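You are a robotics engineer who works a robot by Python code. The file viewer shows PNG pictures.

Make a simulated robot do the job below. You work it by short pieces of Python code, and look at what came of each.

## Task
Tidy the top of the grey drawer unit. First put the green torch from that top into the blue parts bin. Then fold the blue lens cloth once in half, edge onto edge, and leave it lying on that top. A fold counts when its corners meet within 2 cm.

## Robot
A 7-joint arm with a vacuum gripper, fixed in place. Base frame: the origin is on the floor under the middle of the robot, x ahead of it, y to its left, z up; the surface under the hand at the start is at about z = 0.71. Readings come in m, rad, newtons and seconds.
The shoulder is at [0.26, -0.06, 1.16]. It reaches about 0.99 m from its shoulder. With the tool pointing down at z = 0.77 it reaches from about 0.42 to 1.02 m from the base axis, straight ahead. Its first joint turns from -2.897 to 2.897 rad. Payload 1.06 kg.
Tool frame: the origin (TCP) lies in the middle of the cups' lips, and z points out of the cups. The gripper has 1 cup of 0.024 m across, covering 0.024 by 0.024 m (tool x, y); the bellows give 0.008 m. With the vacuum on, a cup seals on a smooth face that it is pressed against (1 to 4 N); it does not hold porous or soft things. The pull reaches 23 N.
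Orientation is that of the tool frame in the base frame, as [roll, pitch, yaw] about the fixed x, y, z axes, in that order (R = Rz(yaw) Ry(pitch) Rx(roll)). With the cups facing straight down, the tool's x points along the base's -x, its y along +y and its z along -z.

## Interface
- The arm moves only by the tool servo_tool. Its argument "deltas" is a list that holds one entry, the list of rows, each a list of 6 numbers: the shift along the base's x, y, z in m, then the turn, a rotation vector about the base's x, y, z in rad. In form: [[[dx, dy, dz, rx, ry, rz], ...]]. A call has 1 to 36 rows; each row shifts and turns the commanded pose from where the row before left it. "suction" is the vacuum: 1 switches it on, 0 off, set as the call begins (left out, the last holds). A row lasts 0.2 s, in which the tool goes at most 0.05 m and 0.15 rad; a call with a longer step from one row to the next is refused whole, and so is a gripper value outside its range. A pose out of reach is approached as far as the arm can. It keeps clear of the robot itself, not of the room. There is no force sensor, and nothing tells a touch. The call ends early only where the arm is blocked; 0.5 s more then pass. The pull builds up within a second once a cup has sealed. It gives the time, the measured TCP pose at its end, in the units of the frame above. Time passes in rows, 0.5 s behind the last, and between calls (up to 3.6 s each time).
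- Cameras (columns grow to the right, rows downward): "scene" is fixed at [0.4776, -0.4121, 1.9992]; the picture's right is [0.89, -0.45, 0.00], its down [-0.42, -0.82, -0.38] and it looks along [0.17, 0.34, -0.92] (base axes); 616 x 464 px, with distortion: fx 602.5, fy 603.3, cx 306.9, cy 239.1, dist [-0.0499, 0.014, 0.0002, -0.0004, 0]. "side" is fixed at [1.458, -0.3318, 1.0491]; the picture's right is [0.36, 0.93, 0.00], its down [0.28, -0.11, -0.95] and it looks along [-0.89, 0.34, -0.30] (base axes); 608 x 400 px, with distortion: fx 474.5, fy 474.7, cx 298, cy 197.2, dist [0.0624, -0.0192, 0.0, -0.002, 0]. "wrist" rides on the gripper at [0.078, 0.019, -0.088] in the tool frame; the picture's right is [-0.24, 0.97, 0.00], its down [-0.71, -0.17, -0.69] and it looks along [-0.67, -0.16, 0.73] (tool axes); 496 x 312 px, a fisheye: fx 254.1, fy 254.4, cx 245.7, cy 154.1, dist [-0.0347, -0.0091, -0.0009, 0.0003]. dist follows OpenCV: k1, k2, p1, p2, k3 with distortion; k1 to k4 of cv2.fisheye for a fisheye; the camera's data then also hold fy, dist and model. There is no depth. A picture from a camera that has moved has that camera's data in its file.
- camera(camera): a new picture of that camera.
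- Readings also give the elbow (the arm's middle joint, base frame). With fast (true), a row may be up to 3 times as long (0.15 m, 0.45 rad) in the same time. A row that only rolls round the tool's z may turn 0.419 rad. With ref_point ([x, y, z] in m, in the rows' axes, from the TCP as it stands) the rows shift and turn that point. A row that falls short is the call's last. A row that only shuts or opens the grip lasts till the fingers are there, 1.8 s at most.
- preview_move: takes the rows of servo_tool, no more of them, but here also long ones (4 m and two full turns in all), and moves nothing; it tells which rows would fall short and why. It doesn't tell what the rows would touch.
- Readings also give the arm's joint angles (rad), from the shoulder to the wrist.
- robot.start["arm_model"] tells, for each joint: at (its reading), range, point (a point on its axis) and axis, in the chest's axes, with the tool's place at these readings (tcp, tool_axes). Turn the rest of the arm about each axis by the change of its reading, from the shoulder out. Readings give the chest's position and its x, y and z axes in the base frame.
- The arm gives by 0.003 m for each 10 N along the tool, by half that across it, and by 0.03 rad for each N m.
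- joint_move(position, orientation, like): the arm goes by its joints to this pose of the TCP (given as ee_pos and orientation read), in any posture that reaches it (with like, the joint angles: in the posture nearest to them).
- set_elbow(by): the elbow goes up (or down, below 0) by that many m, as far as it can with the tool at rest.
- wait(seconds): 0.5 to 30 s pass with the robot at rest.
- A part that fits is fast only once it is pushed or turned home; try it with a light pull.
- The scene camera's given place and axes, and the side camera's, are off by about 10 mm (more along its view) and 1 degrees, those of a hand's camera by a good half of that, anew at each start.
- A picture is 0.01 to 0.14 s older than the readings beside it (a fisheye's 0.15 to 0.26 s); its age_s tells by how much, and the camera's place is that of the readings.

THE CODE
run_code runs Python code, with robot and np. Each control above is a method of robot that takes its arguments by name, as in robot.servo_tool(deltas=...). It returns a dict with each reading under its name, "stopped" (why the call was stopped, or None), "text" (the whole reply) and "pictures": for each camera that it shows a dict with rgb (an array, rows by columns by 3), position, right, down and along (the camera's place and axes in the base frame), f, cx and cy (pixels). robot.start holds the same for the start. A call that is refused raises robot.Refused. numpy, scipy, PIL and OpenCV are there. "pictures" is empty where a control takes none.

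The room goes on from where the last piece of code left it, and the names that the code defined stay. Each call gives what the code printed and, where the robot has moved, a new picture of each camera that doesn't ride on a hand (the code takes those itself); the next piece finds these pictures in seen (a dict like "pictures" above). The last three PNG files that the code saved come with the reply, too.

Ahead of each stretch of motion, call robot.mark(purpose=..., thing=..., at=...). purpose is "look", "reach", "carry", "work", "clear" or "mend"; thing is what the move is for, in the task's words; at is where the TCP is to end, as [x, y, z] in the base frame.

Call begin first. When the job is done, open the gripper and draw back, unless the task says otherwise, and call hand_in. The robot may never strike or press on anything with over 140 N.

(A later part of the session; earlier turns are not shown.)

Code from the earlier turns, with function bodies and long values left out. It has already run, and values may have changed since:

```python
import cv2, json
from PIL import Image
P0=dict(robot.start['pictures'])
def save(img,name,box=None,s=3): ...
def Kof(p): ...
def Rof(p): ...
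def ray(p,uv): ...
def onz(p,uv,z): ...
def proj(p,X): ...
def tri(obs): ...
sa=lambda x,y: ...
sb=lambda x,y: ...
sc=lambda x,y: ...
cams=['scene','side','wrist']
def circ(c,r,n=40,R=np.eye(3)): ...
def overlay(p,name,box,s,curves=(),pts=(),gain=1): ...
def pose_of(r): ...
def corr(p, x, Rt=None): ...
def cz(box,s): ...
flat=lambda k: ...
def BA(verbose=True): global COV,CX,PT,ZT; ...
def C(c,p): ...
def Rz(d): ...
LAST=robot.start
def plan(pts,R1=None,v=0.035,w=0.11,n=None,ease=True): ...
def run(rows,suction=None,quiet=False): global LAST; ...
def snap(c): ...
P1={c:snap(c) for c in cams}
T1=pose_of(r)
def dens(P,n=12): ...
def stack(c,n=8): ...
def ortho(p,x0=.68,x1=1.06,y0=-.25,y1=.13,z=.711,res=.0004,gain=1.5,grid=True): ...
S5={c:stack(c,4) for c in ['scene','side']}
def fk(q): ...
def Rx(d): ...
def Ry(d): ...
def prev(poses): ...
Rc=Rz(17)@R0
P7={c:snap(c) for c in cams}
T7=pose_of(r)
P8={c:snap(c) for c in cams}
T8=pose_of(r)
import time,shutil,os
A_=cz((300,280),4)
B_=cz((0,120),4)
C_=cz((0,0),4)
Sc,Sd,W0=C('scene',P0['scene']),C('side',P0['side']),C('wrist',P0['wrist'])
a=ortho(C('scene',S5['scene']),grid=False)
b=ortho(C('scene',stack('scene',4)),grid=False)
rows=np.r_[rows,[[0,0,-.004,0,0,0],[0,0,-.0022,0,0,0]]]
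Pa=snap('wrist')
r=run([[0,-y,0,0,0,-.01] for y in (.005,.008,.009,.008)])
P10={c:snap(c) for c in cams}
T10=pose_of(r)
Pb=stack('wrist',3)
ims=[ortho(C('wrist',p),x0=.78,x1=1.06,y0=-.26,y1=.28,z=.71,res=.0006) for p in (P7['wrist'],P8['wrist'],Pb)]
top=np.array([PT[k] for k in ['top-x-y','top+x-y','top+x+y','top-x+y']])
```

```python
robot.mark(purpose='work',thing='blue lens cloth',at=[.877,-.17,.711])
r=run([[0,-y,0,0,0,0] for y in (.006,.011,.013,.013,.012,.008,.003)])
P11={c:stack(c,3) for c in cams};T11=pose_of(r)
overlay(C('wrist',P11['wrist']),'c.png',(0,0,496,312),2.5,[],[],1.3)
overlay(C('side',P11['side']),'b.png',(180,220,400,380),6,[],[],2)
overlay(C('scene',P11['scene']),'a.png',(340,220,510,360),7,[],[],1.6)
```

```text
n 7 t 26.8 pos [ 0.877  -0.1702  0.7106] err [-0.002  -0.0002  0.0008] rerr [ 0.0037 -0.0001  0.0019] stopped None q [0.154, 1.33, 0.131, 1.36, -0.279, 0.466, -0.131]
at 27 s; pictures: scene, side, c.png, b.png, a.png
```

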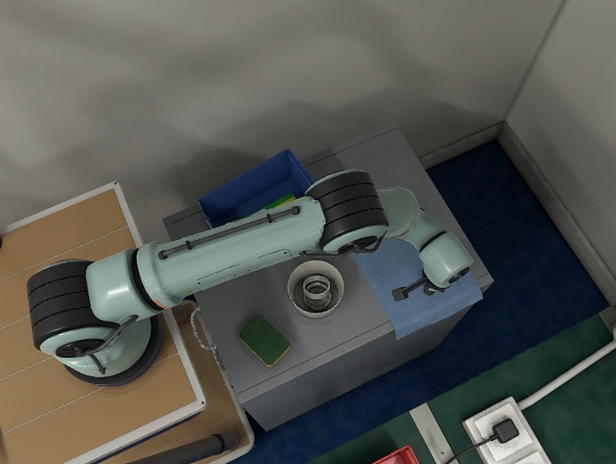

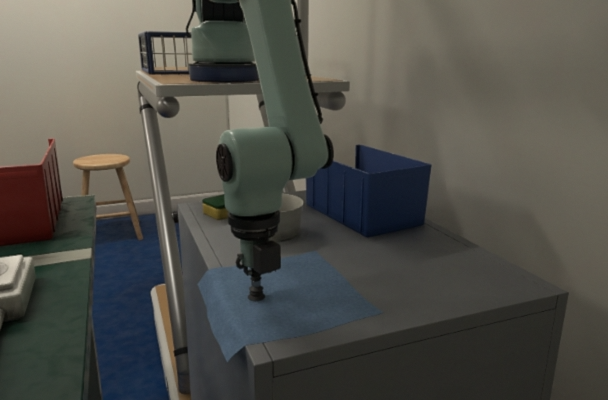

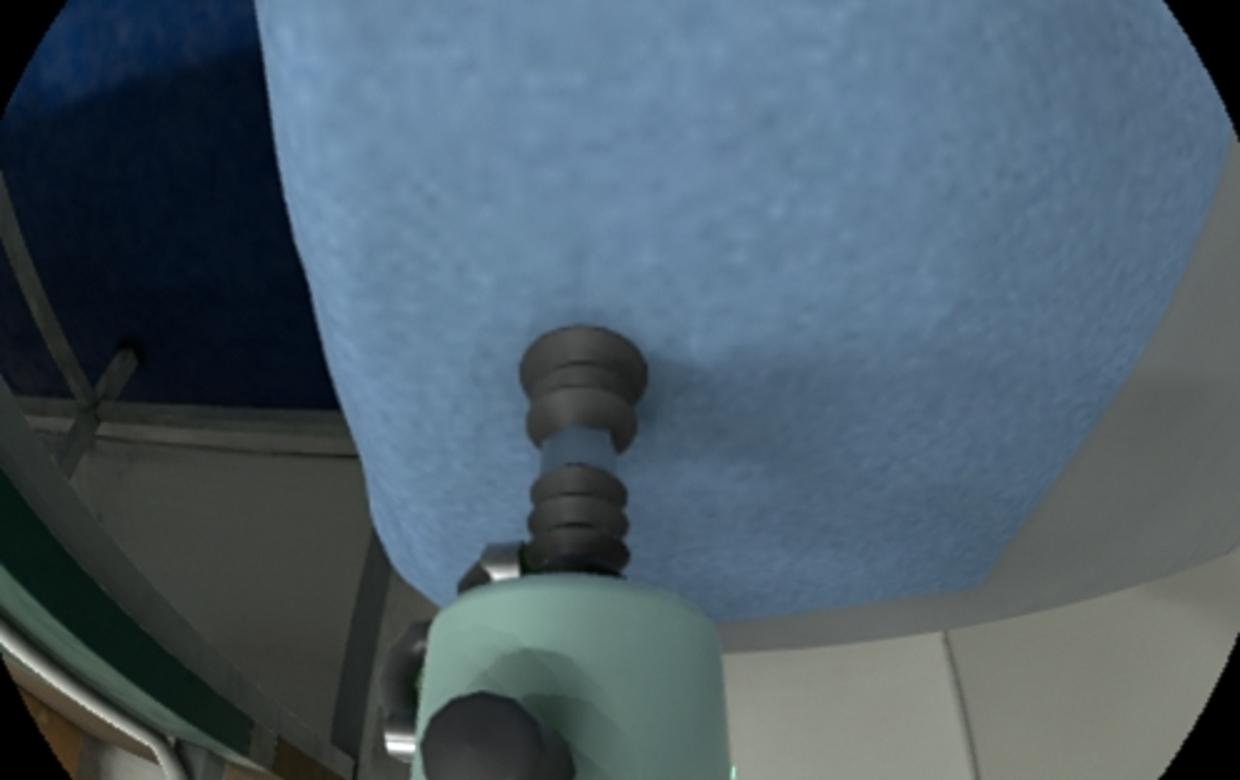

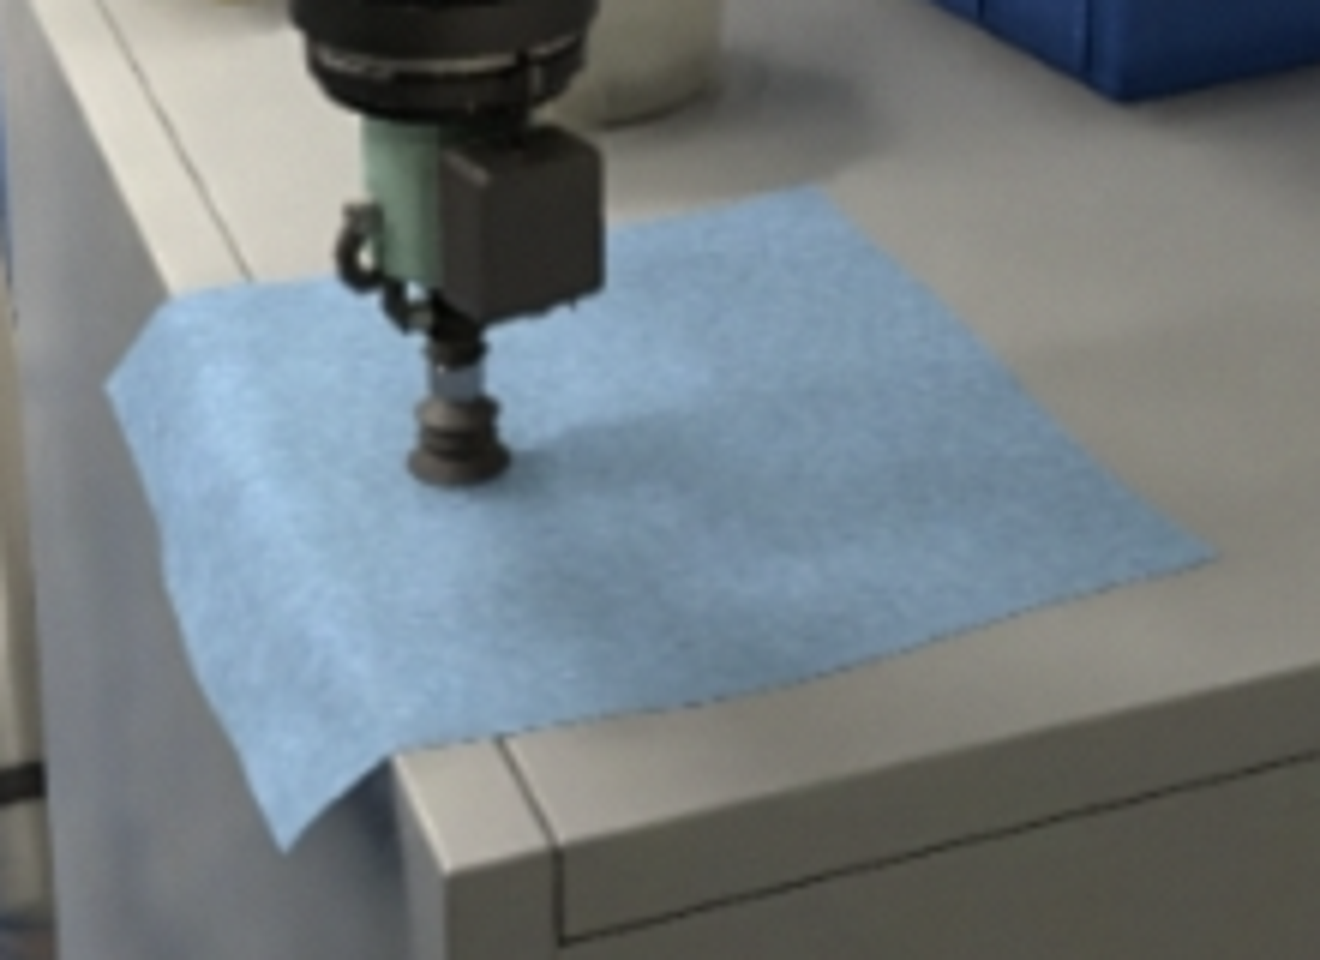

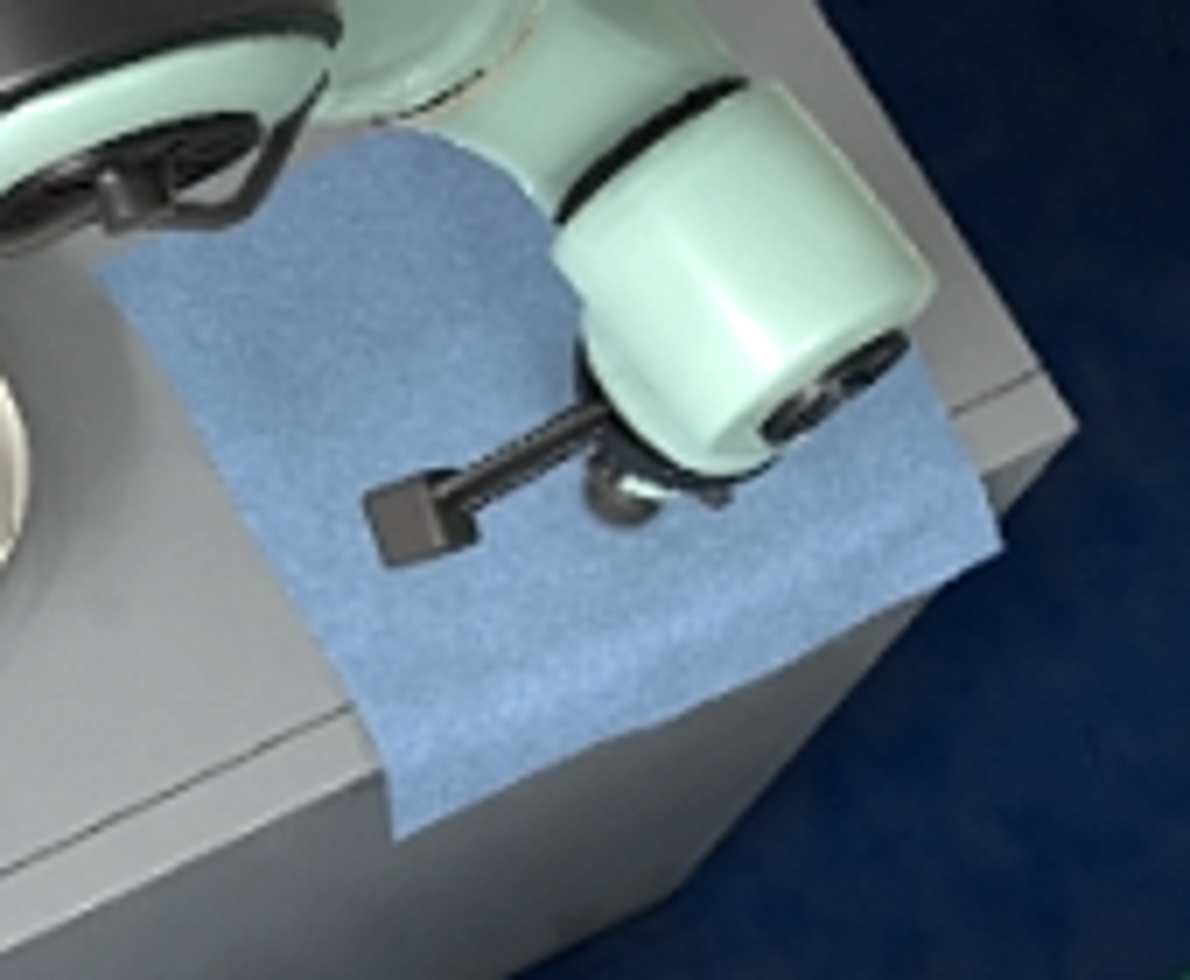

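```python
a_=cz((340,220),7);b_=cz((180,220),6)
for n,(qa,qb) in {'D':((397,843),(104,387)),'C':((1004,546),(286,856)),'A':((92,270),(818,183)),'edgeC':((984,472),(393,752))}.items():
    print(n,tri([(Sc,a_(*qa)),(Sd,b_(*qb))]))
print('B',onz(Sd,b_(1219,553),.711))
overlay(C('side',P11['side']),'b.png',(190,255,290,370),10,[],[],2)
g=ortho(C('wrist',P11['wrist']),x0=.76,x1=1.04,y0=-.28,y1=0.0,res=.0003,grid=False).astype(np.float32).mean(2)
g=cv2.GaussianBlur(g,(0,0),7);g=(g-cv2.GaussianBlur(g,(0,0),50))*14+128
Image.fromarray(np.clip(g,0,255).astype(np.uint8)).save('a.png')
```

```text
D (array([ 0.7635, -0.2346,  0.6886]), [0.0003696823300064849, 0.00036968233000642695])
C (array([ 0.9833, -0.2374,  0.6959]), [8.007752039726682e-05, 8.007752039721986e-05])
A (array([ 0.7605, -0.0295,  0.7121]), [0.0011538011302281864, 0.001153801130228062])
edgeC (array([ 0.9836, -0.216 ,  0.7135]), [0.00013634085207547424, 0.00013634085207549676])
B [ 0.9755 -0.0256  0.711 ]
at 27 s; pictures: b.png, a.png
```

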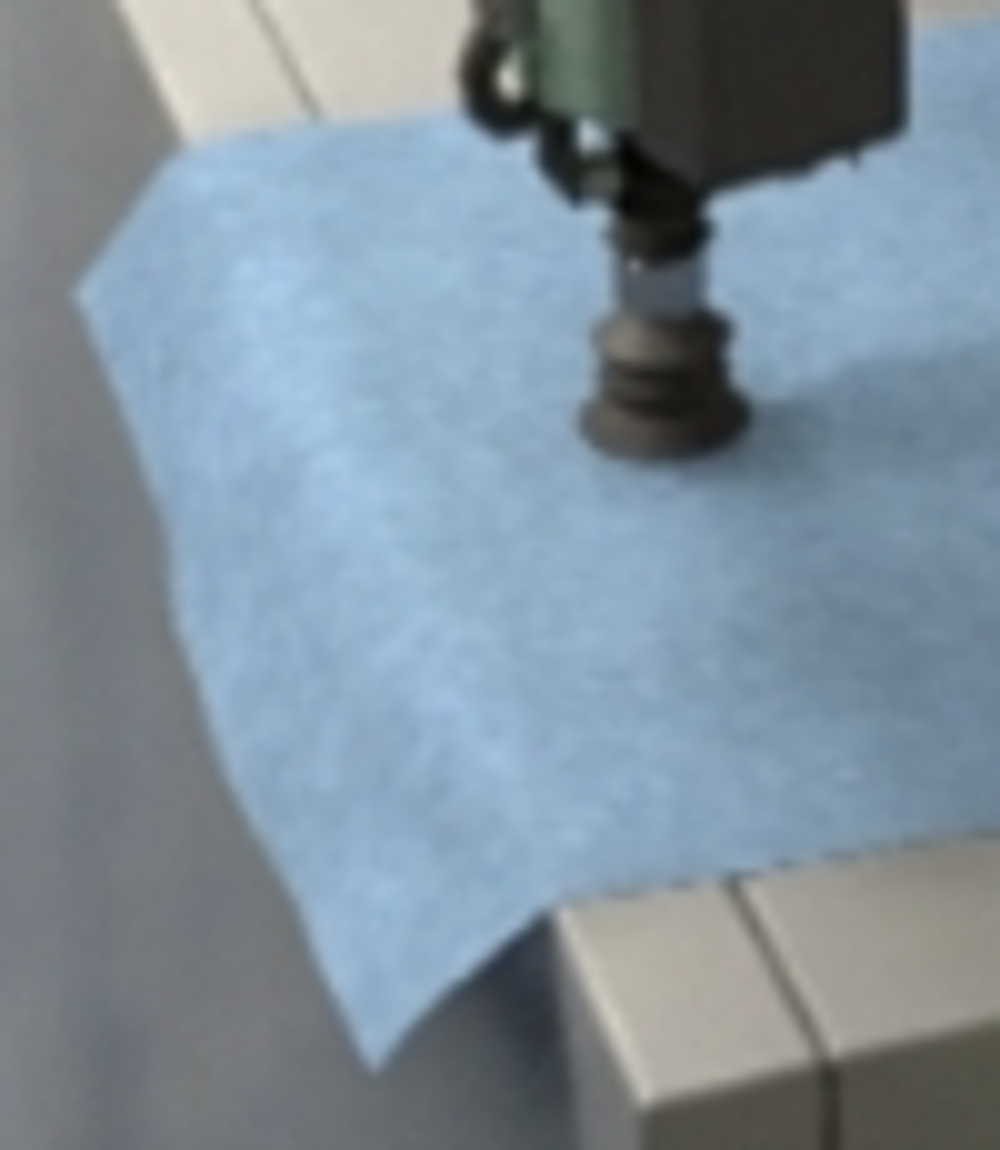

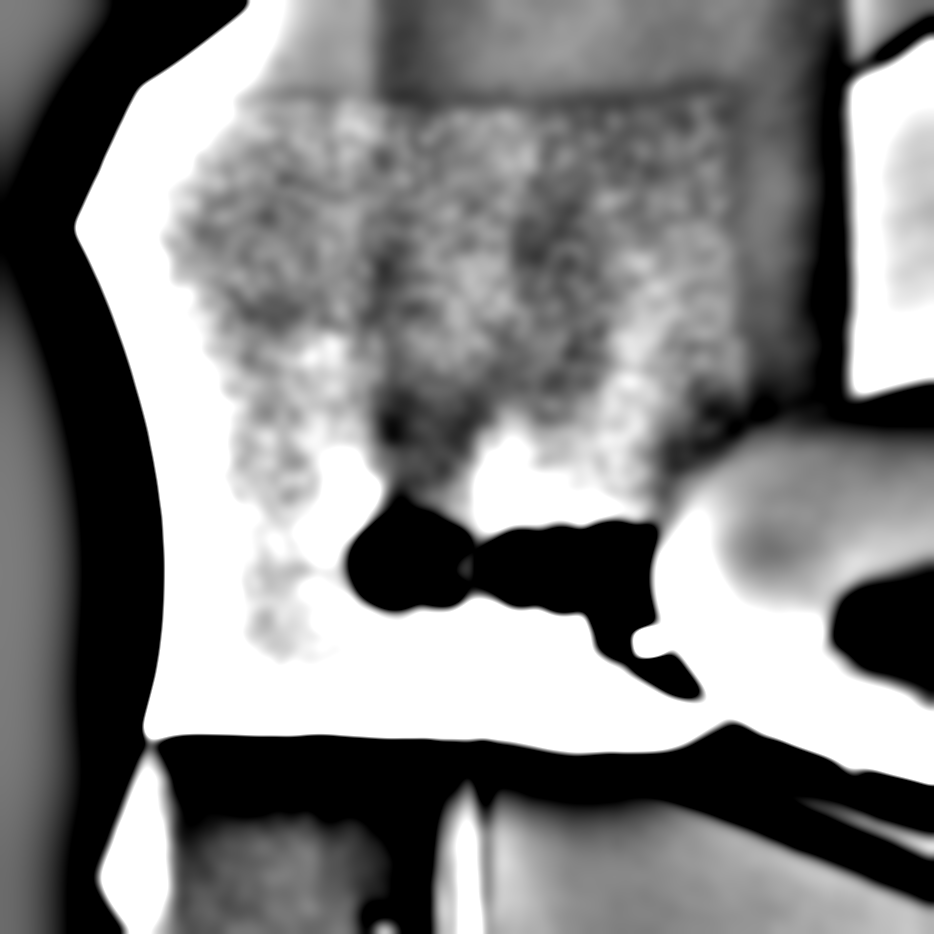

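```python
src=r'''
import numpy as np
from scipy.spatial.transform import Rotation as Rot, Slerp
f32=np.float32
ZT=0.71;YE=-0.215;RAD=0.001
class Cloth:
    def __init__(s,B,n=9,L=0.218,c=0.015,mut=0.5,muc=0.9,shear=1.0,flip=False,x0=0.874,y0=-0.247,sub=4,lip=True,damp=3.,alt=False):
        s.B,s.n,s.L=B,n,L;h=s.h=L/(n-1);s.flip=flip;s.lip=lip;s.damp=damp
        bc=lambda v:np.broadcast_to(np.array(v,f32),(B,)).copy()
        s.c,s.mut,s.muc,s.shear=bc(c),bc(mut),bc(muc),bc(shear)
        I,J=np.meshgrid(np.arange(n),np.arange(n),indexing='ij')
        P=np.c_[I.ravel()*h,J.ravel()*h];s.P=P;N=s.N=n*n
        T=[]
        for i in range(n-1):
            for j in range(n-1):
                a,b,c_,d=i*n+j,(i+1)*n+j,(i+1)*n+j+1,i*n+j+1
                T+=[(a,b,d),(b,c_,d)] if (flip^(alt and (i+j)%2==1)) else [(a,b,c_),(a,c_,d)]
        s.T=np.array(T);E={}
        for t in T:
            for k in range(3): E.setdefault(tuple(sorted((t[k],t[(k+1)%3]))),[]).append(t[(k+2)%3])
        K=np.zeros((N,N))
        def cot(o,a,b):
            u,v=P[a]-P[o],P[b]-P[o];return u@v/abs(u[0]*v[1]-u[1]*v[0])
        for (a,b),o in E.items():
            if len(o)==2:
                c1,c2,c3,c4=cot(a,b,o[0]),cot(a,b,o[1]),cot(b,a,o[0]),cot(b,a,o[1])
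                k=np.array([c3+c4,c1+c2,-c1-c3,-c2-c4]);idx=[a,b,o[0],o[1]]
                K[np.ix_(idx,idx)]+=np.outer(k,k)/h**2
        s.K=(K/h**2*9.81).astype(f32)
        cols=[]
        for e in E:
            for g in cols:
                if e[0] not in g[1] and e[1] not in g[1]: g[0].append(e);g[1].update(e);break
            else: cols.append(([e],set(e)))
        s.G=[]
        for g,_ in cols:
            g=np.array(g);l=np.linalg.norm(P[g[:,0]]-P[g[:,1]],axis=1)
            s.G.append((g[:,0],g[:,1],l[:,None].astype(f32),(0.5*np.where(l[:,None]>h*1.1,s.shear[None],1)).astype(f32)))
        s.E=np.array(list(E))
        S={}
        for t in T:
            for i in range(sub+1):
                for j in range(sub+1-i):
                    b=np.array([i,j,sub-i-j])/sub;q=b@P[list(t)];S[tuple(np.round(q/h*sub).astype(int))]=(t,b)
        s.Si=np.array([v[0] for v in S.values()]);s.Sb=np.array([v[1] for v in S.values()],f32)
        s.S=np.zeros((len(S),N),f32)
        for m in range(len(S)): s.S[m,s.Si[m]]+=s.Sb[m]
        X=np.zeros((3,N,B),f32);X[0]=(P[:,0]-L/2)[:,None]+bc(x0)-0.87;X[1]=P[:,1][:,None]+bc(y0)-YE;X[2]=RAD
        s.X=X;s.V=np.zeros_like(X);s.O=np.array([0.87,YE,ZT],f32)
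    def W(s): return s.X.transpose(2,1,0)+s.O
    def apply(s,X,X0,idx,b,e,nrm,pen,mu,dobs):
        N,B=s.N,s.B;fl=idx*B+e[:,None]
        Wt=np.bincount(fl.ravel(),b.ravel(),N*B)
        den=(b*Wt[fl]).sum(1)
        D=(X-X0).reshape(3,-1)[:,fl];d=(D*b).sum(2)-dobs
        dt_=d-(d*nrm).sum(0)*nrm;m=np.sqrt((dt_**2).sum(0))+1e-12
        cor=(nrm*pen-dt_*np.minimum(1,mu*pen/m))/den
        for k in range(3): X[k]+=np.bincount(fl.ravel(),(b*cor[k][:,None]).ravel(),N*B).reshape(N,B).astype(f32)
    def step(s,dt,tool=None):
        X0=s.X;A=-(s.K@X0)*s.c**3;A[2]-=9.81
        V=s.V*f32(1-s.damp*dt)+A*f32(dt);X=X0+V*f32(dt)
        for a,b,l,k in s.G:
            d=X[:,b]-X[:,a];m=np.sqrt((d*d).sum(0));d*=k*(1-l/m);X[:,a]+=d;X[:,b]-=d
        if tool is not None:
            p,R,p0,R0=tool
            Lc=np.einsum('bij,inb->jnb',R,X-(p-s.O).T[:,None,:]).astype(f32);Q=s.S@Lc
            r2=Q[0]**2+Q[1]**2
            m,e=np.nonzero((Q[2]<RAD)&(r2<np.where(Q[2]>-.044,f32(.0135**2),f32(.05**2))))
            if len(m):
                q=Q[:,m,e];r=np.sqrt(r2[m,e])+1e-9;best=np.full(len(m),1.,f32);nr=np.zeros((3,len(m)),f32)
                cyl=[(.012,0,.016),(.008,0.002,.06),(.02,.047,.11),(.036,.095,.25)] if s.lip else [(.012,0,.06),(.02,.047,.11),(.036,.095,.25)]
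                for rr,s0,s1 in cyl:
                    a=r-rr;zc=q[2]+(s0+s1)/2;bz=np.abs(zc)-(s1-s0)/2
                    ap,bp=np.maximum(a,0),np.maximum(bz,0);o=np.sqrt(ap*ap+bp*bp);d=o+np.minimum(np.maximum(a,bz),0)
                    wr=np.where(o>0,ap/(o+1e-12),a>bz);wz=np.where(o>0,bp/(o+1e-12),a<=bz)*np.sign(zc)
                    k=d<best;best=np.where(k,d,best);nr=np.where(k,np.array([wr*q[0]/r,wr*q[1]/r,wz]),nr)
                u=q-np.array([[-.028],[0],[-.066]]);w=np.abs(u)-np.array([[.017],[.016],[.019]]);wp=np.maximum(w,0);o=np.sqrt((wp**2).sum(0));d=o+np.minimum(w.max(0),0)
                k=d<best;best=np.where(k,d,best);nr=np.where(k,np.where(o>0,wp/(o+1e-12),w==w.max(0))*np.sign(u),nr)
                k=best<RAD
                if k.any():
                    m,e,q=m[k],e[k],q[:,k];nw=np.einsum('cij,jc->ic',R[e],nr[:,k])
                    dob=(p-p0)[e].T+np.einsum('cij,jc->ic',(R-R0)[e],q)
                    s.apply(X,X0,s.Si[m],s.Sb[m],e,nw,np.minimum(RAD-best[k],.0006),s.muc[e],dob)
        a,b=s.E[:,0],s.E[:,1];ya,za,yb,zb=X[1][a],X[2][a],X[1][b],X[2][b]
        dy,dz=yb-ya,zb-za;l2=dy*dy+dz*dz+1e-12;t=-(ya*dy+za*dz)/l2;cy,cz=ya+t*dy,za+t*dz;dd=np.sqrt(cy*cy+cz*cz)
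        m,e=np.nonzero((t>0)&(t<1)&(l2>1e-4)&((dd<RAD)|((cy>0)&(cz<0)&(dd<.006))))
        if len(m):
            l=np.sqrt(l2[m,e]);ny,nz=-dz[m,e]/l,dy[m,e]/l;sg=np.sign(nz-ny);ny*=sg;nz*=sg
            pen=RAD-(cy[m,e]*ny+cz[m,e]*nz);tt=t[m,e];k=(nz>=-.01)&(ny<=.01)
            if k.any(): s.apply(X,X0,s.E[m[k]],np.c_[1-tt,tt][k],e[k],np.array([0*ny,ny,nz])[:,k],pen[k],s.mut[e[k]],0)
        pz=RAD-X[2];py=X[1]+RAD
        top=(pz>0)&(X[1]>0)&(pz<=py+1e-4);wall=(py>0)&(X[2]<0)&~top
        pen=np.where(top,pz,0);D=X-X0;m=np.sqrt(D[0]**2+D[1]**2)+1e-12;k=np.minimum(1,s.mut*pen/m)
        X[0]-=D[0]*k;X[1]-=D[1]*k+np.where(wall,py,0);X[2]+=pen
        s.V=(X-X0)/f32(dt);s.X=X
    def settle(s,T,dt=.001):
        for _ in range(int(T/dt)): s.step(dt)
    def play(s,trajs,dt=.001,rec=()):
        # trajs: list of (times, positions, rotations)
        T=max(t[0][-1] for t in trajs);ts=np.arange(0,T,dt);Ps=[];Rs=[]
        for t,P,R in trajs:
            tc=np.clip(ts,t[0],t[-1]);Ps.append(np.c_[[np.interp(tc,t,P[:,k]) for k in range(3)]].T);Rs.append(Slerp(t,Rot.from_matrix(R))(tc).as_matrix())
        Ps=np.stack(Ps,1);Rs=np.stack(Rs,1);out=[];ri=set(min(int(r/dt),len(ts)-1) for r in rec)
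        for i in range(len(ts)):
            j=max(i-1,0);s.step(dt,(Ps[i],Rs[i],Ps[j],Rs[j]))
            if i in ri: out.append((s.W().copy(),Ps[i],Rs[i]))
        return out
def TR(yaw,tilt,roll=0):
    # tool pointing to azimuth yaw, tilt below level; roll 0: camera (tool +x) on top
    a,t=np.radians(yaw),np.radians(tilt)
    z=np.array([np.cos(a)*np.cos(t),np.sin(a)*np.cos(t),-np.sin(t)]);x=np.array([np.cos(a)*np.sin(t),np.sin(a)*np.sin(t),np.cos(t)])
    return np.c_[x,np.cross(z,x),z]@Rot.from_euler('z',roll,degrees=True).as_matrix()
def traj(keys):
    k=np.array(keys,float);t=np.cumsum(k[:,0]);return t,k[:,1:4],np.array([TR(*r) for r in k[:,4:7]])
def errs(s):
    W=s.W();n=s.n;return np.stack([W[:,0]-W[:,n-1],W[:,n*(n-1)]-W[:,n*n-1]],1)
def draw(s,W,p=None,R=None,size=200,view='top'):
    import cv2
    im=np.full((size,size,3),235,np.uint8)
    if view=='top': M=np.eye(3);o=np.array([.874,-.13,.71])
    elif view=='side': M=np.array([[0,1,0],[0,0,1],[1,0,0.]]);o=np.array([.874,-.13,.74])
    else: M=Rot.from_euler('zx',[-60,-58],degrees=True).as_matrix();o=np.array([.874,-.13,.73])
    def f(Y):
        q=(Y-o)@M.T;return np.round(np.stack([size/2+q[...,0]*size/.32,size/2-q[...,1]*size/.32],-1)).astype(np.int32),q[...,2]
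    cv2.polylines(im,[f(np.array([[.7,YE,ZT],[1.02,YE,ZT],[1.02,.05,ZT]]))[0]],False,(90,90,90),1)
    uv,d=f(W);items=[]
    for t in s.T:
        nn=np.cross(W[t[1]]-W[t[0]],W[t[2]]-W[t[0]]);nn/=np.linalg.norm(nn);k=nn@M[2]
        col=np.array((90,140,220) if k>0 else (240,170,80))*(.55+.45*abs(k));items.append((d[t].mean()+(1e-3 if k<0 else 0),0,uv[t],col))
    if p is not None:
        for sb in np.arange(0.008,.1,.005):
            u,dd=f(p-R[:,2]*sb);items.append((dd,1,u,(.011 if sb<.018 else .008 if sb<.06 else .02)))
    for _,k,u,c in sorted(items,key=lambda a:a[0]):
        if k==0: cv2.fillConvexPoly(im,u,tuple(map(float,c)));cv2.polylines(im,[u],True,tuple(map(float,c*.8)),1)
        else: cv2.circle(im,tuple(map(int,u)),int(c*size/.32),(40,40,40),-1)
    n=s.n
    for i in (0,n*(n-1)): cv2.circle(im,tuple(map(int,uv[i])),3,(255,0,0),-1)
    return im
'''
open('clothsim.py','w').write(src)
import importlib,sys
sys.path.insert(0,os.getcwd())
import clothsim as cs;importlib.reload(cs)
for n in (8,9,11,13):
    cv=np.repeat([.010,.012,.014,.016,.018,.021],2)
    s=cs.Cloth(12,n=n,c=cv,y0=np.tile([-.243,-.247],6),mut=1.)
    t=time.time();s.settle(1.5);print(n,time.time()-t)
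    print(np.c_[cv,(s.W()[:,n*(n//2),1:]-[-.215,.712])*1000].round(3).reshape(6,-1))
```

```text
8 1.4116854667663574
[[  0.01  -10.414 -27.988   0.01   -2.758 -32.114]
 [  0.012 -11.018 -27.697   0.012  -2.928 -32.11 ]
 [  0.014 -11.773 -27.309   0.014  -4.136 -31.997]
 [  0.016 -12.871 -26.717   0.016  -4.697 -31.935]
 [  0.018 -14.124 -25.997   0.018  -6.112 -31.732]
 [  0.021 -16.11  -24.618   0.021  -8.737 -31.174]]
9 1.7019710540771484
[[  0.01   -3.167 -28.176   0.01   -5.858 -28.247]
 [  0.012  -3.889 -28.108   0.012  -6.772 -28.195]
 [  0.014  -4.655 -28.022   0.014  -7.963 -28.081]
 [  0.016  -6.851 -27.609   0.016  -9.711 -27.815]
 [  0.018  -8.871 -27.075   0.018 -11.964 -27.297]
 [  0.021 -12.66  -25.595   0.021 -15.838 -25.905]]
11 2.265138864517212
[[  0.01   -8.281 -23.306   0.01  -11.799 -25.228]
 [  0.012  -9.751 -23.073   0.012 -13.132 -24.971]
 [  0.014 -11.33  -22.765   0.014 -14.153 -24.834]
 [  0.016 -13.139 -22.259   0.016 -15.446 -24.472]
 [  0.018 -14.902 -21.622   0.018 -17.544 -23.688]
 [  0.021 -19.349 -18.985   0.021 -22.592 -20.717]]
13 2.3452606201171875
[[  0.01  -11.33  -22.022   0.01  -13.145 -27.177]
 [  0.012 -13.61  -21.475   0.012 -15.049 -26.956]
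 [  0.014 -16.357 -20.448   0.014 -16.497 -26.622]
 [  0.016 -17.456 -19.876   0.016 -18.234 -26.064]
 [  0.018 -19.063 -18.844   0.018 -19.593 -25.452]
 [  0.021 -22.394 -16.004   0.021 -22.801 -23.15 ]]
at 27 s; pictures: none, as the robot has not moved
```

```python
def sheet(s,out,envs,name,view='iso',size=170):
    rows=[np.hstack([cs.draw(s,W[e],p[e],R[e],size,view) for W,p,R in out]+[cs.draw(s,out[-1][0][e],None,None,size,'top')]) for e in envs]
    Image.fromarray(np.vstack(rows)).save(name)
def S1(H,oh,tl=25,x=.874,yend=None):
    yA=-.215-oh+.218; yend=yA-.02 if yend is None else yend
    zb=.712-oh*.8-.022
    return cs.traj([(0,x,-.27,zb,90,45,-90),(.4,x,-.226,zb,90,45,-90),(.9,x,-.229,.725,90,tl,-90),(.5,x,-.19,H,90,tl,-90),(1.4,x,yend,H,90,tl,-90),
      (.8,x,yend+.01,.735,90,85,-90),(.5,x,yend+.02,.80,90,90,-90),(.5,x,yend+.02,.80,90,90,-90)])
cfg=[(H,oh) for oh in (.033,.06) for H in (.735,.755,.78)]
t=time.time()
s=cs.Cloth(len(cfg),n=11,c=.019,y0=[-.215-o for H,o in cfg],mut=.6);s.settle(.7)
out=s.play([S1(*c) for c in cfg],rec=(.4,1.3,1.8,2.5,3.2,4.0,5))
print(time.time()-t,(cs.errs(s)*1000).round().reshape(len(cfg),-1))
sheet(s,out,range(len(cfg)),'a.png')
```

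```text
12.15595817565918 [[  -9. -131.    0.  -57. -148.    0.]
 [   0.  -44.    0.  -65. -109.    0.]
 [   0.  -44.    0.  -44.  -87.    0.]
 [  42. -197.    0.  -27.  -75.    0.]
 [  -0.  -87.    0.   -1.  -87.    0.]
 [  51. -161.  -47.  -44. -157.  -53.]]
at 27 s; pictures: a.png
```

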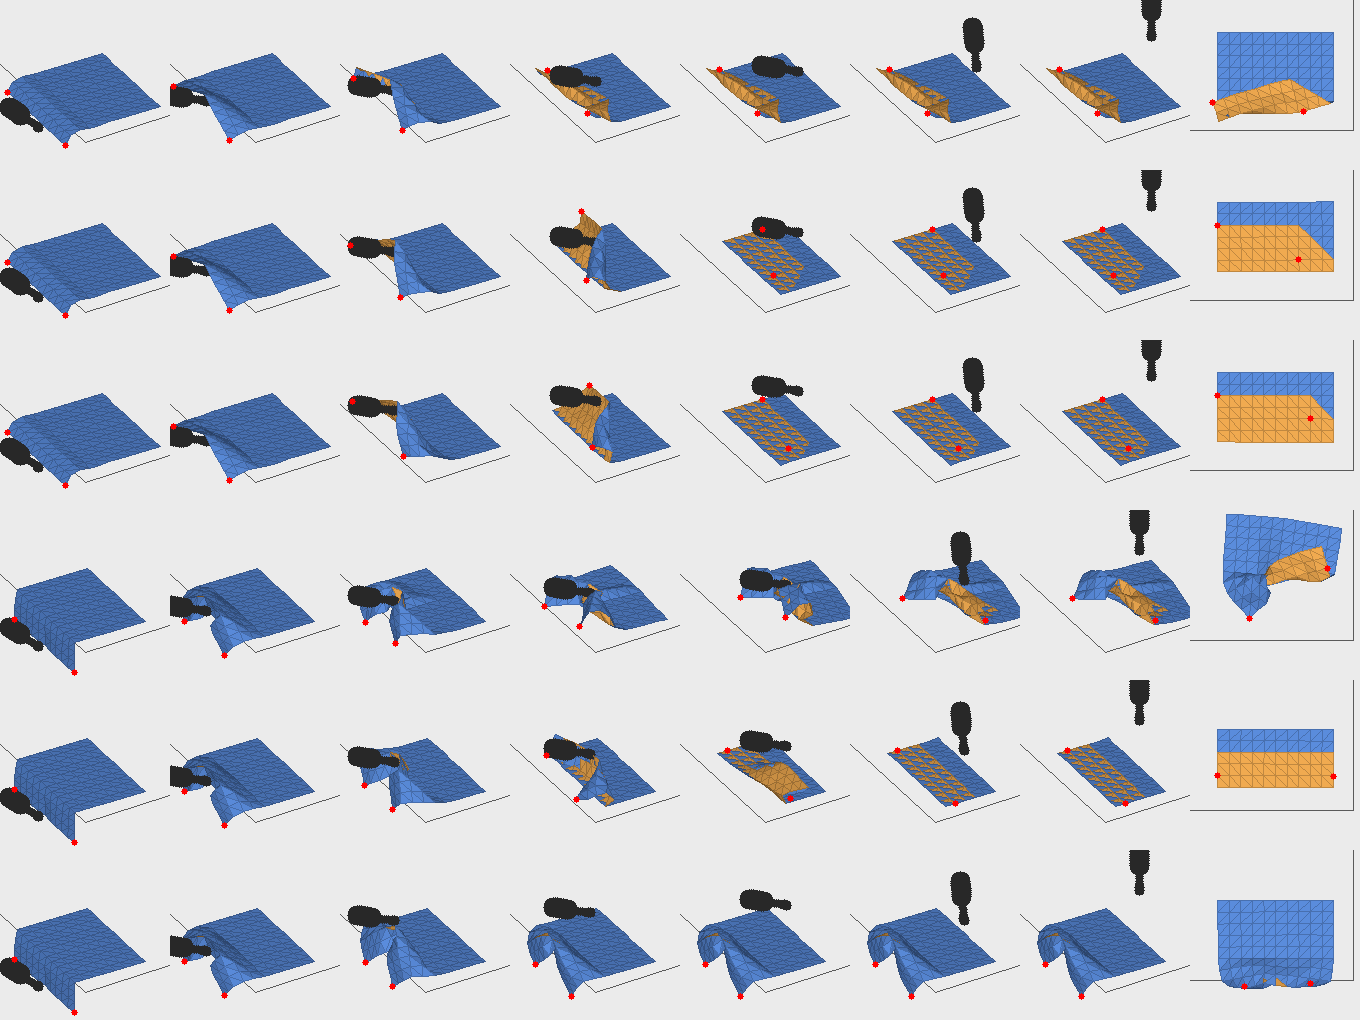

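```python
from PIL import ImageDraw
def plot(series,name,W=1200,Hh=300):
    ims=[]
    for x,y,lab in series:
        im=Image.new('RGB',(W,Hh),'white');d=ImageDraw.Draw(im);x=np.array(x);y=np.array(y)
        fx=lambda v:(v-x.min())/np.ptp(x)*(W-60)+40;fy=lambda v:Hh-20-(v-y.min())/np.ptp(y)*(Hh-40)
        for v in np.arange(np.ceil(x.min()*100)/100,x.max(),.01): d.line([(fx(v),0),(fx(v),Hh)],fill=(220,220,220));d.text((fx(v)-10,Hh-12),'%.2f'%v,fill='black')
        d.line(list(zip(fx(x),fy(y))),fill='red');d.text((50,3),lab+' range %.4f..%.4f'%(y.min(),y.max()),fill='black');ims.append(np.array(im))
    Image.fromarray(np.vstack(ims)).save(name)
def edge(p,xs,ya,yb,swap=False,z=.711):
    ys=np.linspace(ya,yb,200);X,Y=np.meshgrid(xs,ys)
    Q=np.c_[Y.ravel(),X.ravel()] if swap else np.c_[X.ravel(),Y.ravel()]
    uv=proj(p,np.c_[Q,np.full(X.size,z)]).astype(np.float32).reshape(X.shape+(2,))
    im=cv2.remap(np.asarray(p['rgb']).astype(np.float32),uv[...,0],uv[...,1],cv2.INTER_CUBIC)
    b=(im[...,2]-im[...,0])/(im[...,2]+im[...,0]);b=cv2.GaussianBlur(b,(0,0),2)
    t=np.clip((b-b[-15:].mean(0))/(b[:15].mean(0)-b[-15:].mean(0)),.25,.75)*2-.5
    return ya+(yb-ya)*t.mean(0)
ser=[]
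xs=np.linspace(.80,.968,300);ser.append((xs,edge(C('wrist',Pb),xs,.02,.048),'+y edge Pb'))
xs=np.linspace(.80,.975,300);ser.append((xs,edge(C('wrist',Pb),xs,-.172,-.1925),'-y edge Pb'))
xs=np.linspace(.775,.98,300);ser.append((xs,edge(C('scene',S5['scene']),xs,-.135,-.17),'-y edge scene'))
xs=np.linspace(-.135,.065,300);ser.append((xs,edge(C('side',S5['side']),xs,.955,1.005,True),'+x edge side'))
plot(ser,'a.png',Hh=260)
overlay(C('wrist',P11['wrist']),'c.png',(80,0,200,260),4.5,[],[],1.4)
overlay(C('scene',P11['scene']),'b.png',(380,270,495,350),11,[],[],1.4)
```

```text
code26:15: RuntimeWarning: invalid value encountered in divide
  b=(im[...,2]-im[...,0])/(im[...,2]+im[...,0]);b=cv2.GaussianBlur(b,(0,0),2)
at 27 s; pictures: a.png, c.png, b.png
```

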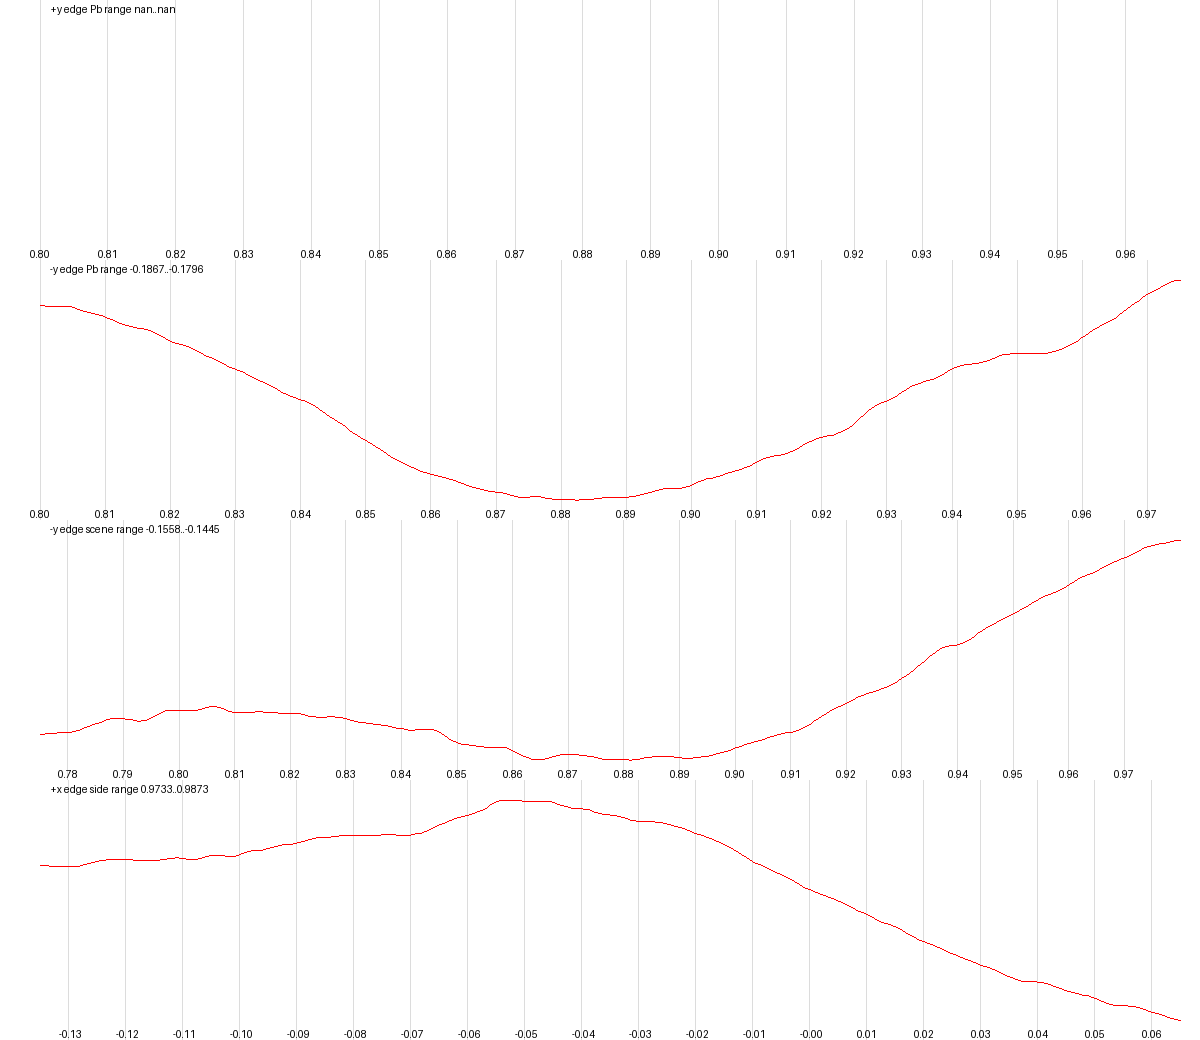

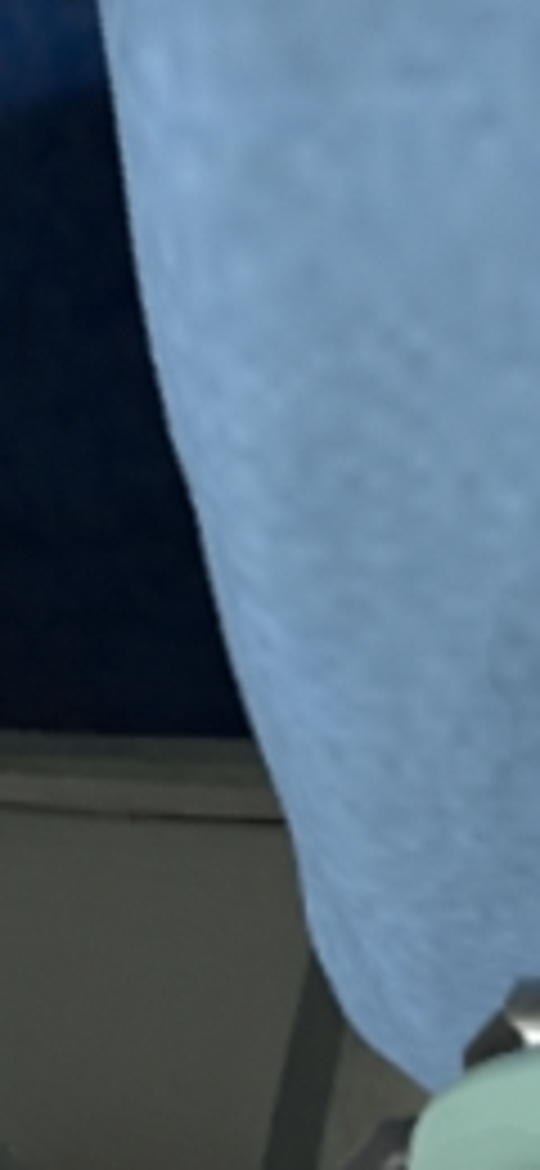

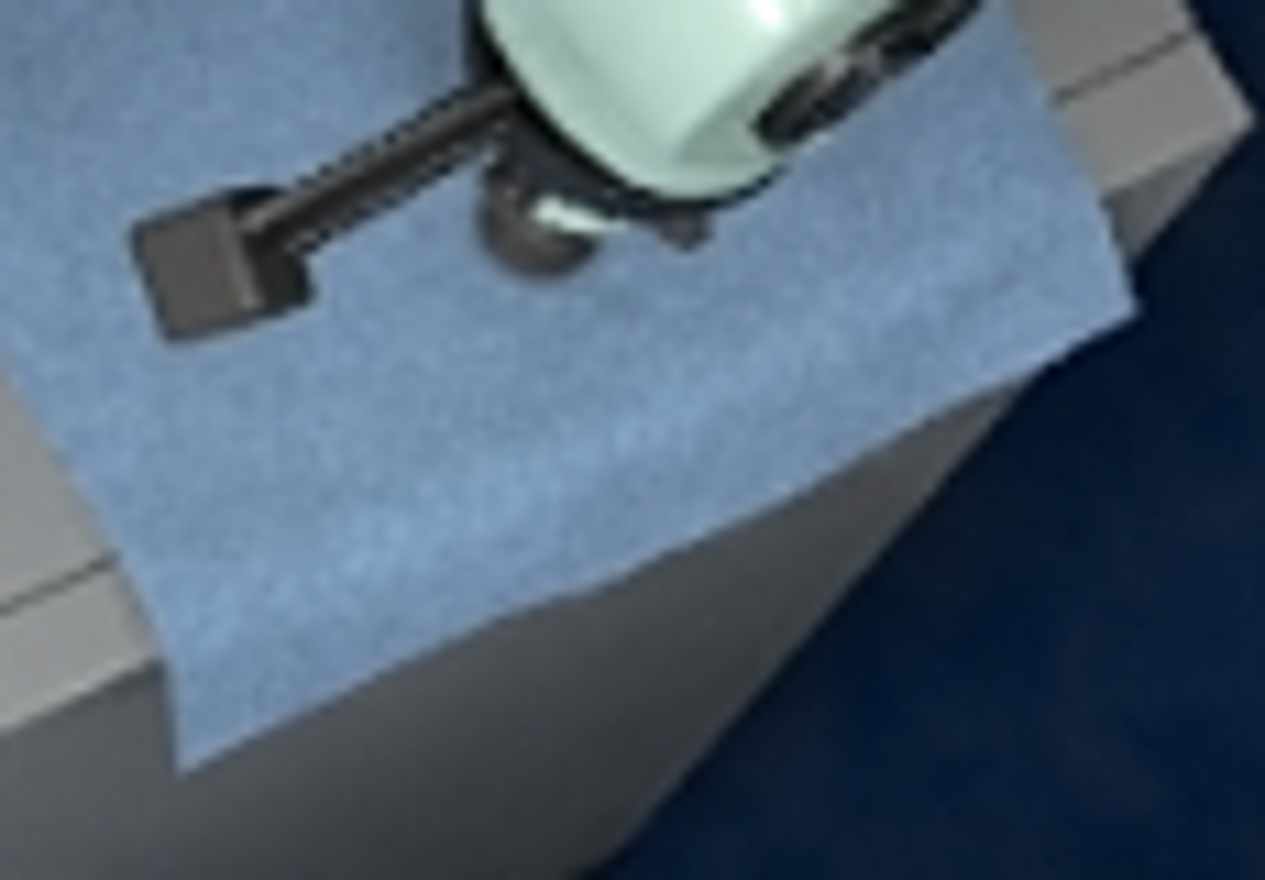

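```python
src2=open('clothsim.py').read()
src2=src2.replace("damp=3.,alt=False):","damp=3.,alt=False,jit=0.,seed=0,lin=1.):")
src2=src2.replace("s.P=P;N=s.N=n*n","rg=np.random.default_rng(seed);P=P+rg.uniform(-1,1,P.shape)*jit*h*np.c_[((I>0)&(I<n-1)).ravel(),((J>0)&(J<n-1)).ravel()];s.P=P;N=s.N=n*n;s.lin=bc(lin)")
src2=src2.replace("if (flip^(alt and (i+j)%2==1)) else","if ((flip^(alt and (i+j)%2==1)) if not jit else np.linalg.norm(P[b]-P[d])<np.linalg.norm(P[a]-P[c_])) else")
src2=src2.replace("        s.K=(K/h**2*9.81).astype(f32)\n","""        s.K=(K/h**2*9.81).astype(f32)
        import scipy.sparse as sp
        Hn=[(a,b,o[0],o[1]) for (a,b),o in E.items() if len(o)==2];s.H=np.array(Hn).T
        ar=lambda a,b,c:abs((P[b]-P[a])[0]*(P[c]-P[a])[1]-(P[b]-P[a])[1]*(P[c]-P[a])[0])/2
        s.kh=np.array([np.sum((P[a]-P[b])**2)/(ar(a,b,c)+ar(a,b,d)) for a,b,c,d in Hn],f32)[:,None]*f32(9.81/h**2)*s.c**3
        nh=len(Hn);s.HS=sp.csr_matrix((np.ones(4*nh,f32),(s.H.ravel(),np.arange(4*nh))),shape=(N,4*nh));s.th=np.zeros((nh,B),f32);s.it=0
""")
src2=src2.replace("    def step(s,dt,tool=None):\n        X0=s.X;A=-(s.K@X0)*s.c**3;A[2]-=9.81\n","""    def bend(s,X):
        cr=lambda a,b:np.array([a[1]*b[2]-a[2]*b[1],a[2]*b[0]-a[0]*b[2],a[0]*b[1]-a[1]*b[0]])
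        x0=X[:,s.H[0]];e=X[:,s.H[1]]-x0;u=X[:,s.H[2]]-x0;v=X[:,s.H[3]]-x0
        n1=cr(e,u);n2=cr(v,e);l2=(e*e).sum(0);l=np.sqrt(l2)
        th=np.arctan2((n1*v).sum(0)*l,(n1*n2).sum(0));th=s.th+(th-s.th+f32(np.pi))%f32(2*np.pi)-f32(np.pi);s.th=th
        tq=s.kh*(s.lin*th+(1-s.lin)*np.sin(th)+np.sign(th)*np.clip(np.abs(th)-f32(2.8),0,1)*8)
        f2=-n1*(tq*l/(n1*n1).sum(0));f3=-n2*(tq*l/(n2*n2).sum(0))
        f1=-(f2*((u*e).sum(0)/l2)+f3*((v*e).sum(0)/l2));F=np.concatenate([-f1-f2-f3,f1,f2,f3],1)
        return np.array([s.HS@F[k] for k in range(3)])
    def step(s,dt,tool=None):
        X0=s.X
        if s.it%2==0: s.A=s.bend(X0);s.A[2]-=9.81
        s.it+=1;A=s.A
""")
src2=src2.replace("V=s.V*f32(1-s.damp*dt)+A*f32(dt)","V=s.V*f32(1-s.damp*dt)+(A*f32(2*dt) if s.it%2==1 else 0)")
open('clothsim.py','w').write(src2);importlib.reload(cs)
for n,kw in ((9,dict(jit=.3)),(12,dict(jit=.3)),(12,dict(alt=True)),(15,dict(jit=.2))):
    cv=np.repeat([.012,.014,.016,.018,.021],2)
    s=cs.Cloth(10,n=n,c=cv,y0=np.tile([-.243,-.247],5),mut=1.,sub=3,**kw)
    t=time.time();s.settle(1.5);print(n,kw,time.time()-t)
    print(np.c_[cv*1000,(s.W()[:,::n,1:].mean(1)-[-.215,.712])*1000].round(0).reshape(5,-1))
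```

```text
Traceback (most recent call last):
  File "code27", line 27, in <module>
    open('clothsim.py','w').write(src2);importlib.reload(cs)
                                        ~~~~~~~~~~~~~~~~^^^^
ImportError: module clothsim not in sys.modules
at 27 s; pictures: none, as the robot has not moved
```

```python
import types
def loadcs():
    m=types.ModuleType('cs');exec(open('clothsim.py').read(),m.__dict__);return m
cs=loadcs()
for n,kw in ((9,dict(jit=.3)),(12,dict(jit=.3)),(12,dict(alt=True)),(15,dict(jit=.2))):
    cv=np.repeat([.012,.014,.016,.018,.021],2)
    s=cs.Cloth(10,n=n,c=cv,y0=np.tile([-.243,-.247],5),mut=1.,sub=3,**kw)
    t=time.time();s.settle(1.5);print(n,kw,time.time()-t)
    print(np.c_[cv*1000,(s.W()[:,::n,1:].mean(1)-[-.215,.712])*1000].round(0).reshape(5,-1))
```

```text
9 {'jit': 0.3} 2.155024290084839
[[ 12. -16. -21.  12. -16. -24.]
 [ 14. -17. -21.  14. -17. -24.]
 [ 16. -18. -20.  16. -19. -23.]
 [ 18. -19. -19.  18. -20. -22.]
 [ 21. -21. -18.  21. -22. -21.]]
12 {'jit': 0.3} 2.702927589416504
[[ 12. -14. -21.  12. -16. -25.]
 [ 14. -16. -21.  14. -18. -24.]
 [ 16. -19. -19.  16. -19. -24.]
 [ 18. -20. -18.  18. -22. -23.]
 [ 21. -23. -16.  21. -24. -21.]]
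12 {'alt': True} 2.3433830738067627
[[ 12. -12. -23.  12. -13. -27.]
 [ 14. -14. -22.  14. -15. -27.]
 [ 16. -16. -21.  16. -16. -26.]
 [ 18. -17. -21.  18. -18. -26.]
 [ 21. -21. -19.  21. -20. -25.]]
15 {'jit': 0.2} 3.1375231742858887
[[ 12. -13. -25.  12. -10. -30.]
 [ 14. -15. -24.  14. -12. -29.]
 [ 16. -16. -23.  16. -15. -28.]
 [ 18. -19. -22.  18. -17. -27.]
 [ 21. -22. -19.  21. -21. -25.]]
at 27 s; pictures: none, as the robot has not moved
```

```python
def S2(H,oh,yaw=90,tl=20,x=.874,dy=-.0,roll=-90):
    yA=-.215-oh+.218; yend=yA+dy
    zb=.712-oh*.8-.022
    y0,t0=(yaw,45) if yaw>50 else (yaw,30)
    return cs.traj([(0,x,-.27,zb,y0,t0,roll),(.4,x,-.228,zb,y0,t0,roll),(.8,x,-.231,.728,yaw,tl+5,roll),(.5,x,-.195,.728+.6*(H-.728),yaw,tl,roll),
      (.5,x,-.15,H,yaw,tl,roll),(.5,x,-.10,.73+.8*(H-.73),yaw,tl,roll),(.6,x,yend,.735,yaw,tl,roll),
      (.6,x,yend+.01,.735,yaw,80,roll),(.4,x,yend+.02,.80,yaw,90,roll),(.5,x,yend+.02,.80,yaw,90,roll)])
cfg=[(H,oh,yaw,20,x) for yaw,x in ((90,.874),(30,.905)) for oh in (.033,.055) for H in (.745,.765,.79)]
t=time.time()
s=cs.Cloth(len(cfg),n=12,c=.018,y0=[-.215-c[1] for c in cfg],mut=.6,jit=.3,sub=3);s.settle(.7)
out=s.play([S2(*c) for c in cfg],rec=(1.2,1.7,2.2,2.7,3.3,3.9,5))
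print(time.time()-t,(cs.errs(s)*1000).round().reshape(len(cfg),-1))
sheet(s,out,range(6),'a.png');sheet(s,out,range(6,12),'b.png')
```

```text
14.892209529876709 [[  -0.  -62.    0.   -0.  -66.    0.]
 [  -2.   26.    0.   -2.   29.    0.]
 [  -0.  -30.    0.   -0.  -27.    0.]
 [   3.   23.    0.    3.   18.    0.]
 [  16.  -55.    0.  -47. -170.  -42.]
 [  30. -159.  -56.  -45. -169.  -52.]
 [ -17. -101.    0.  -28.  -33.    0.]
 [ -16.  -99.    0.  -25.  -36.    0.]
 [   2. -192.  -35.    1. -191.  -34.]
 [  70. -124.    0.  -12.  -29.    0.]
 [  -3. -168.  -57.   -6. -161.  -62.]
 [   6. -161.  -61.  -44. -124.    0.]]
at 27 s; pictures: a.png, b.png
```

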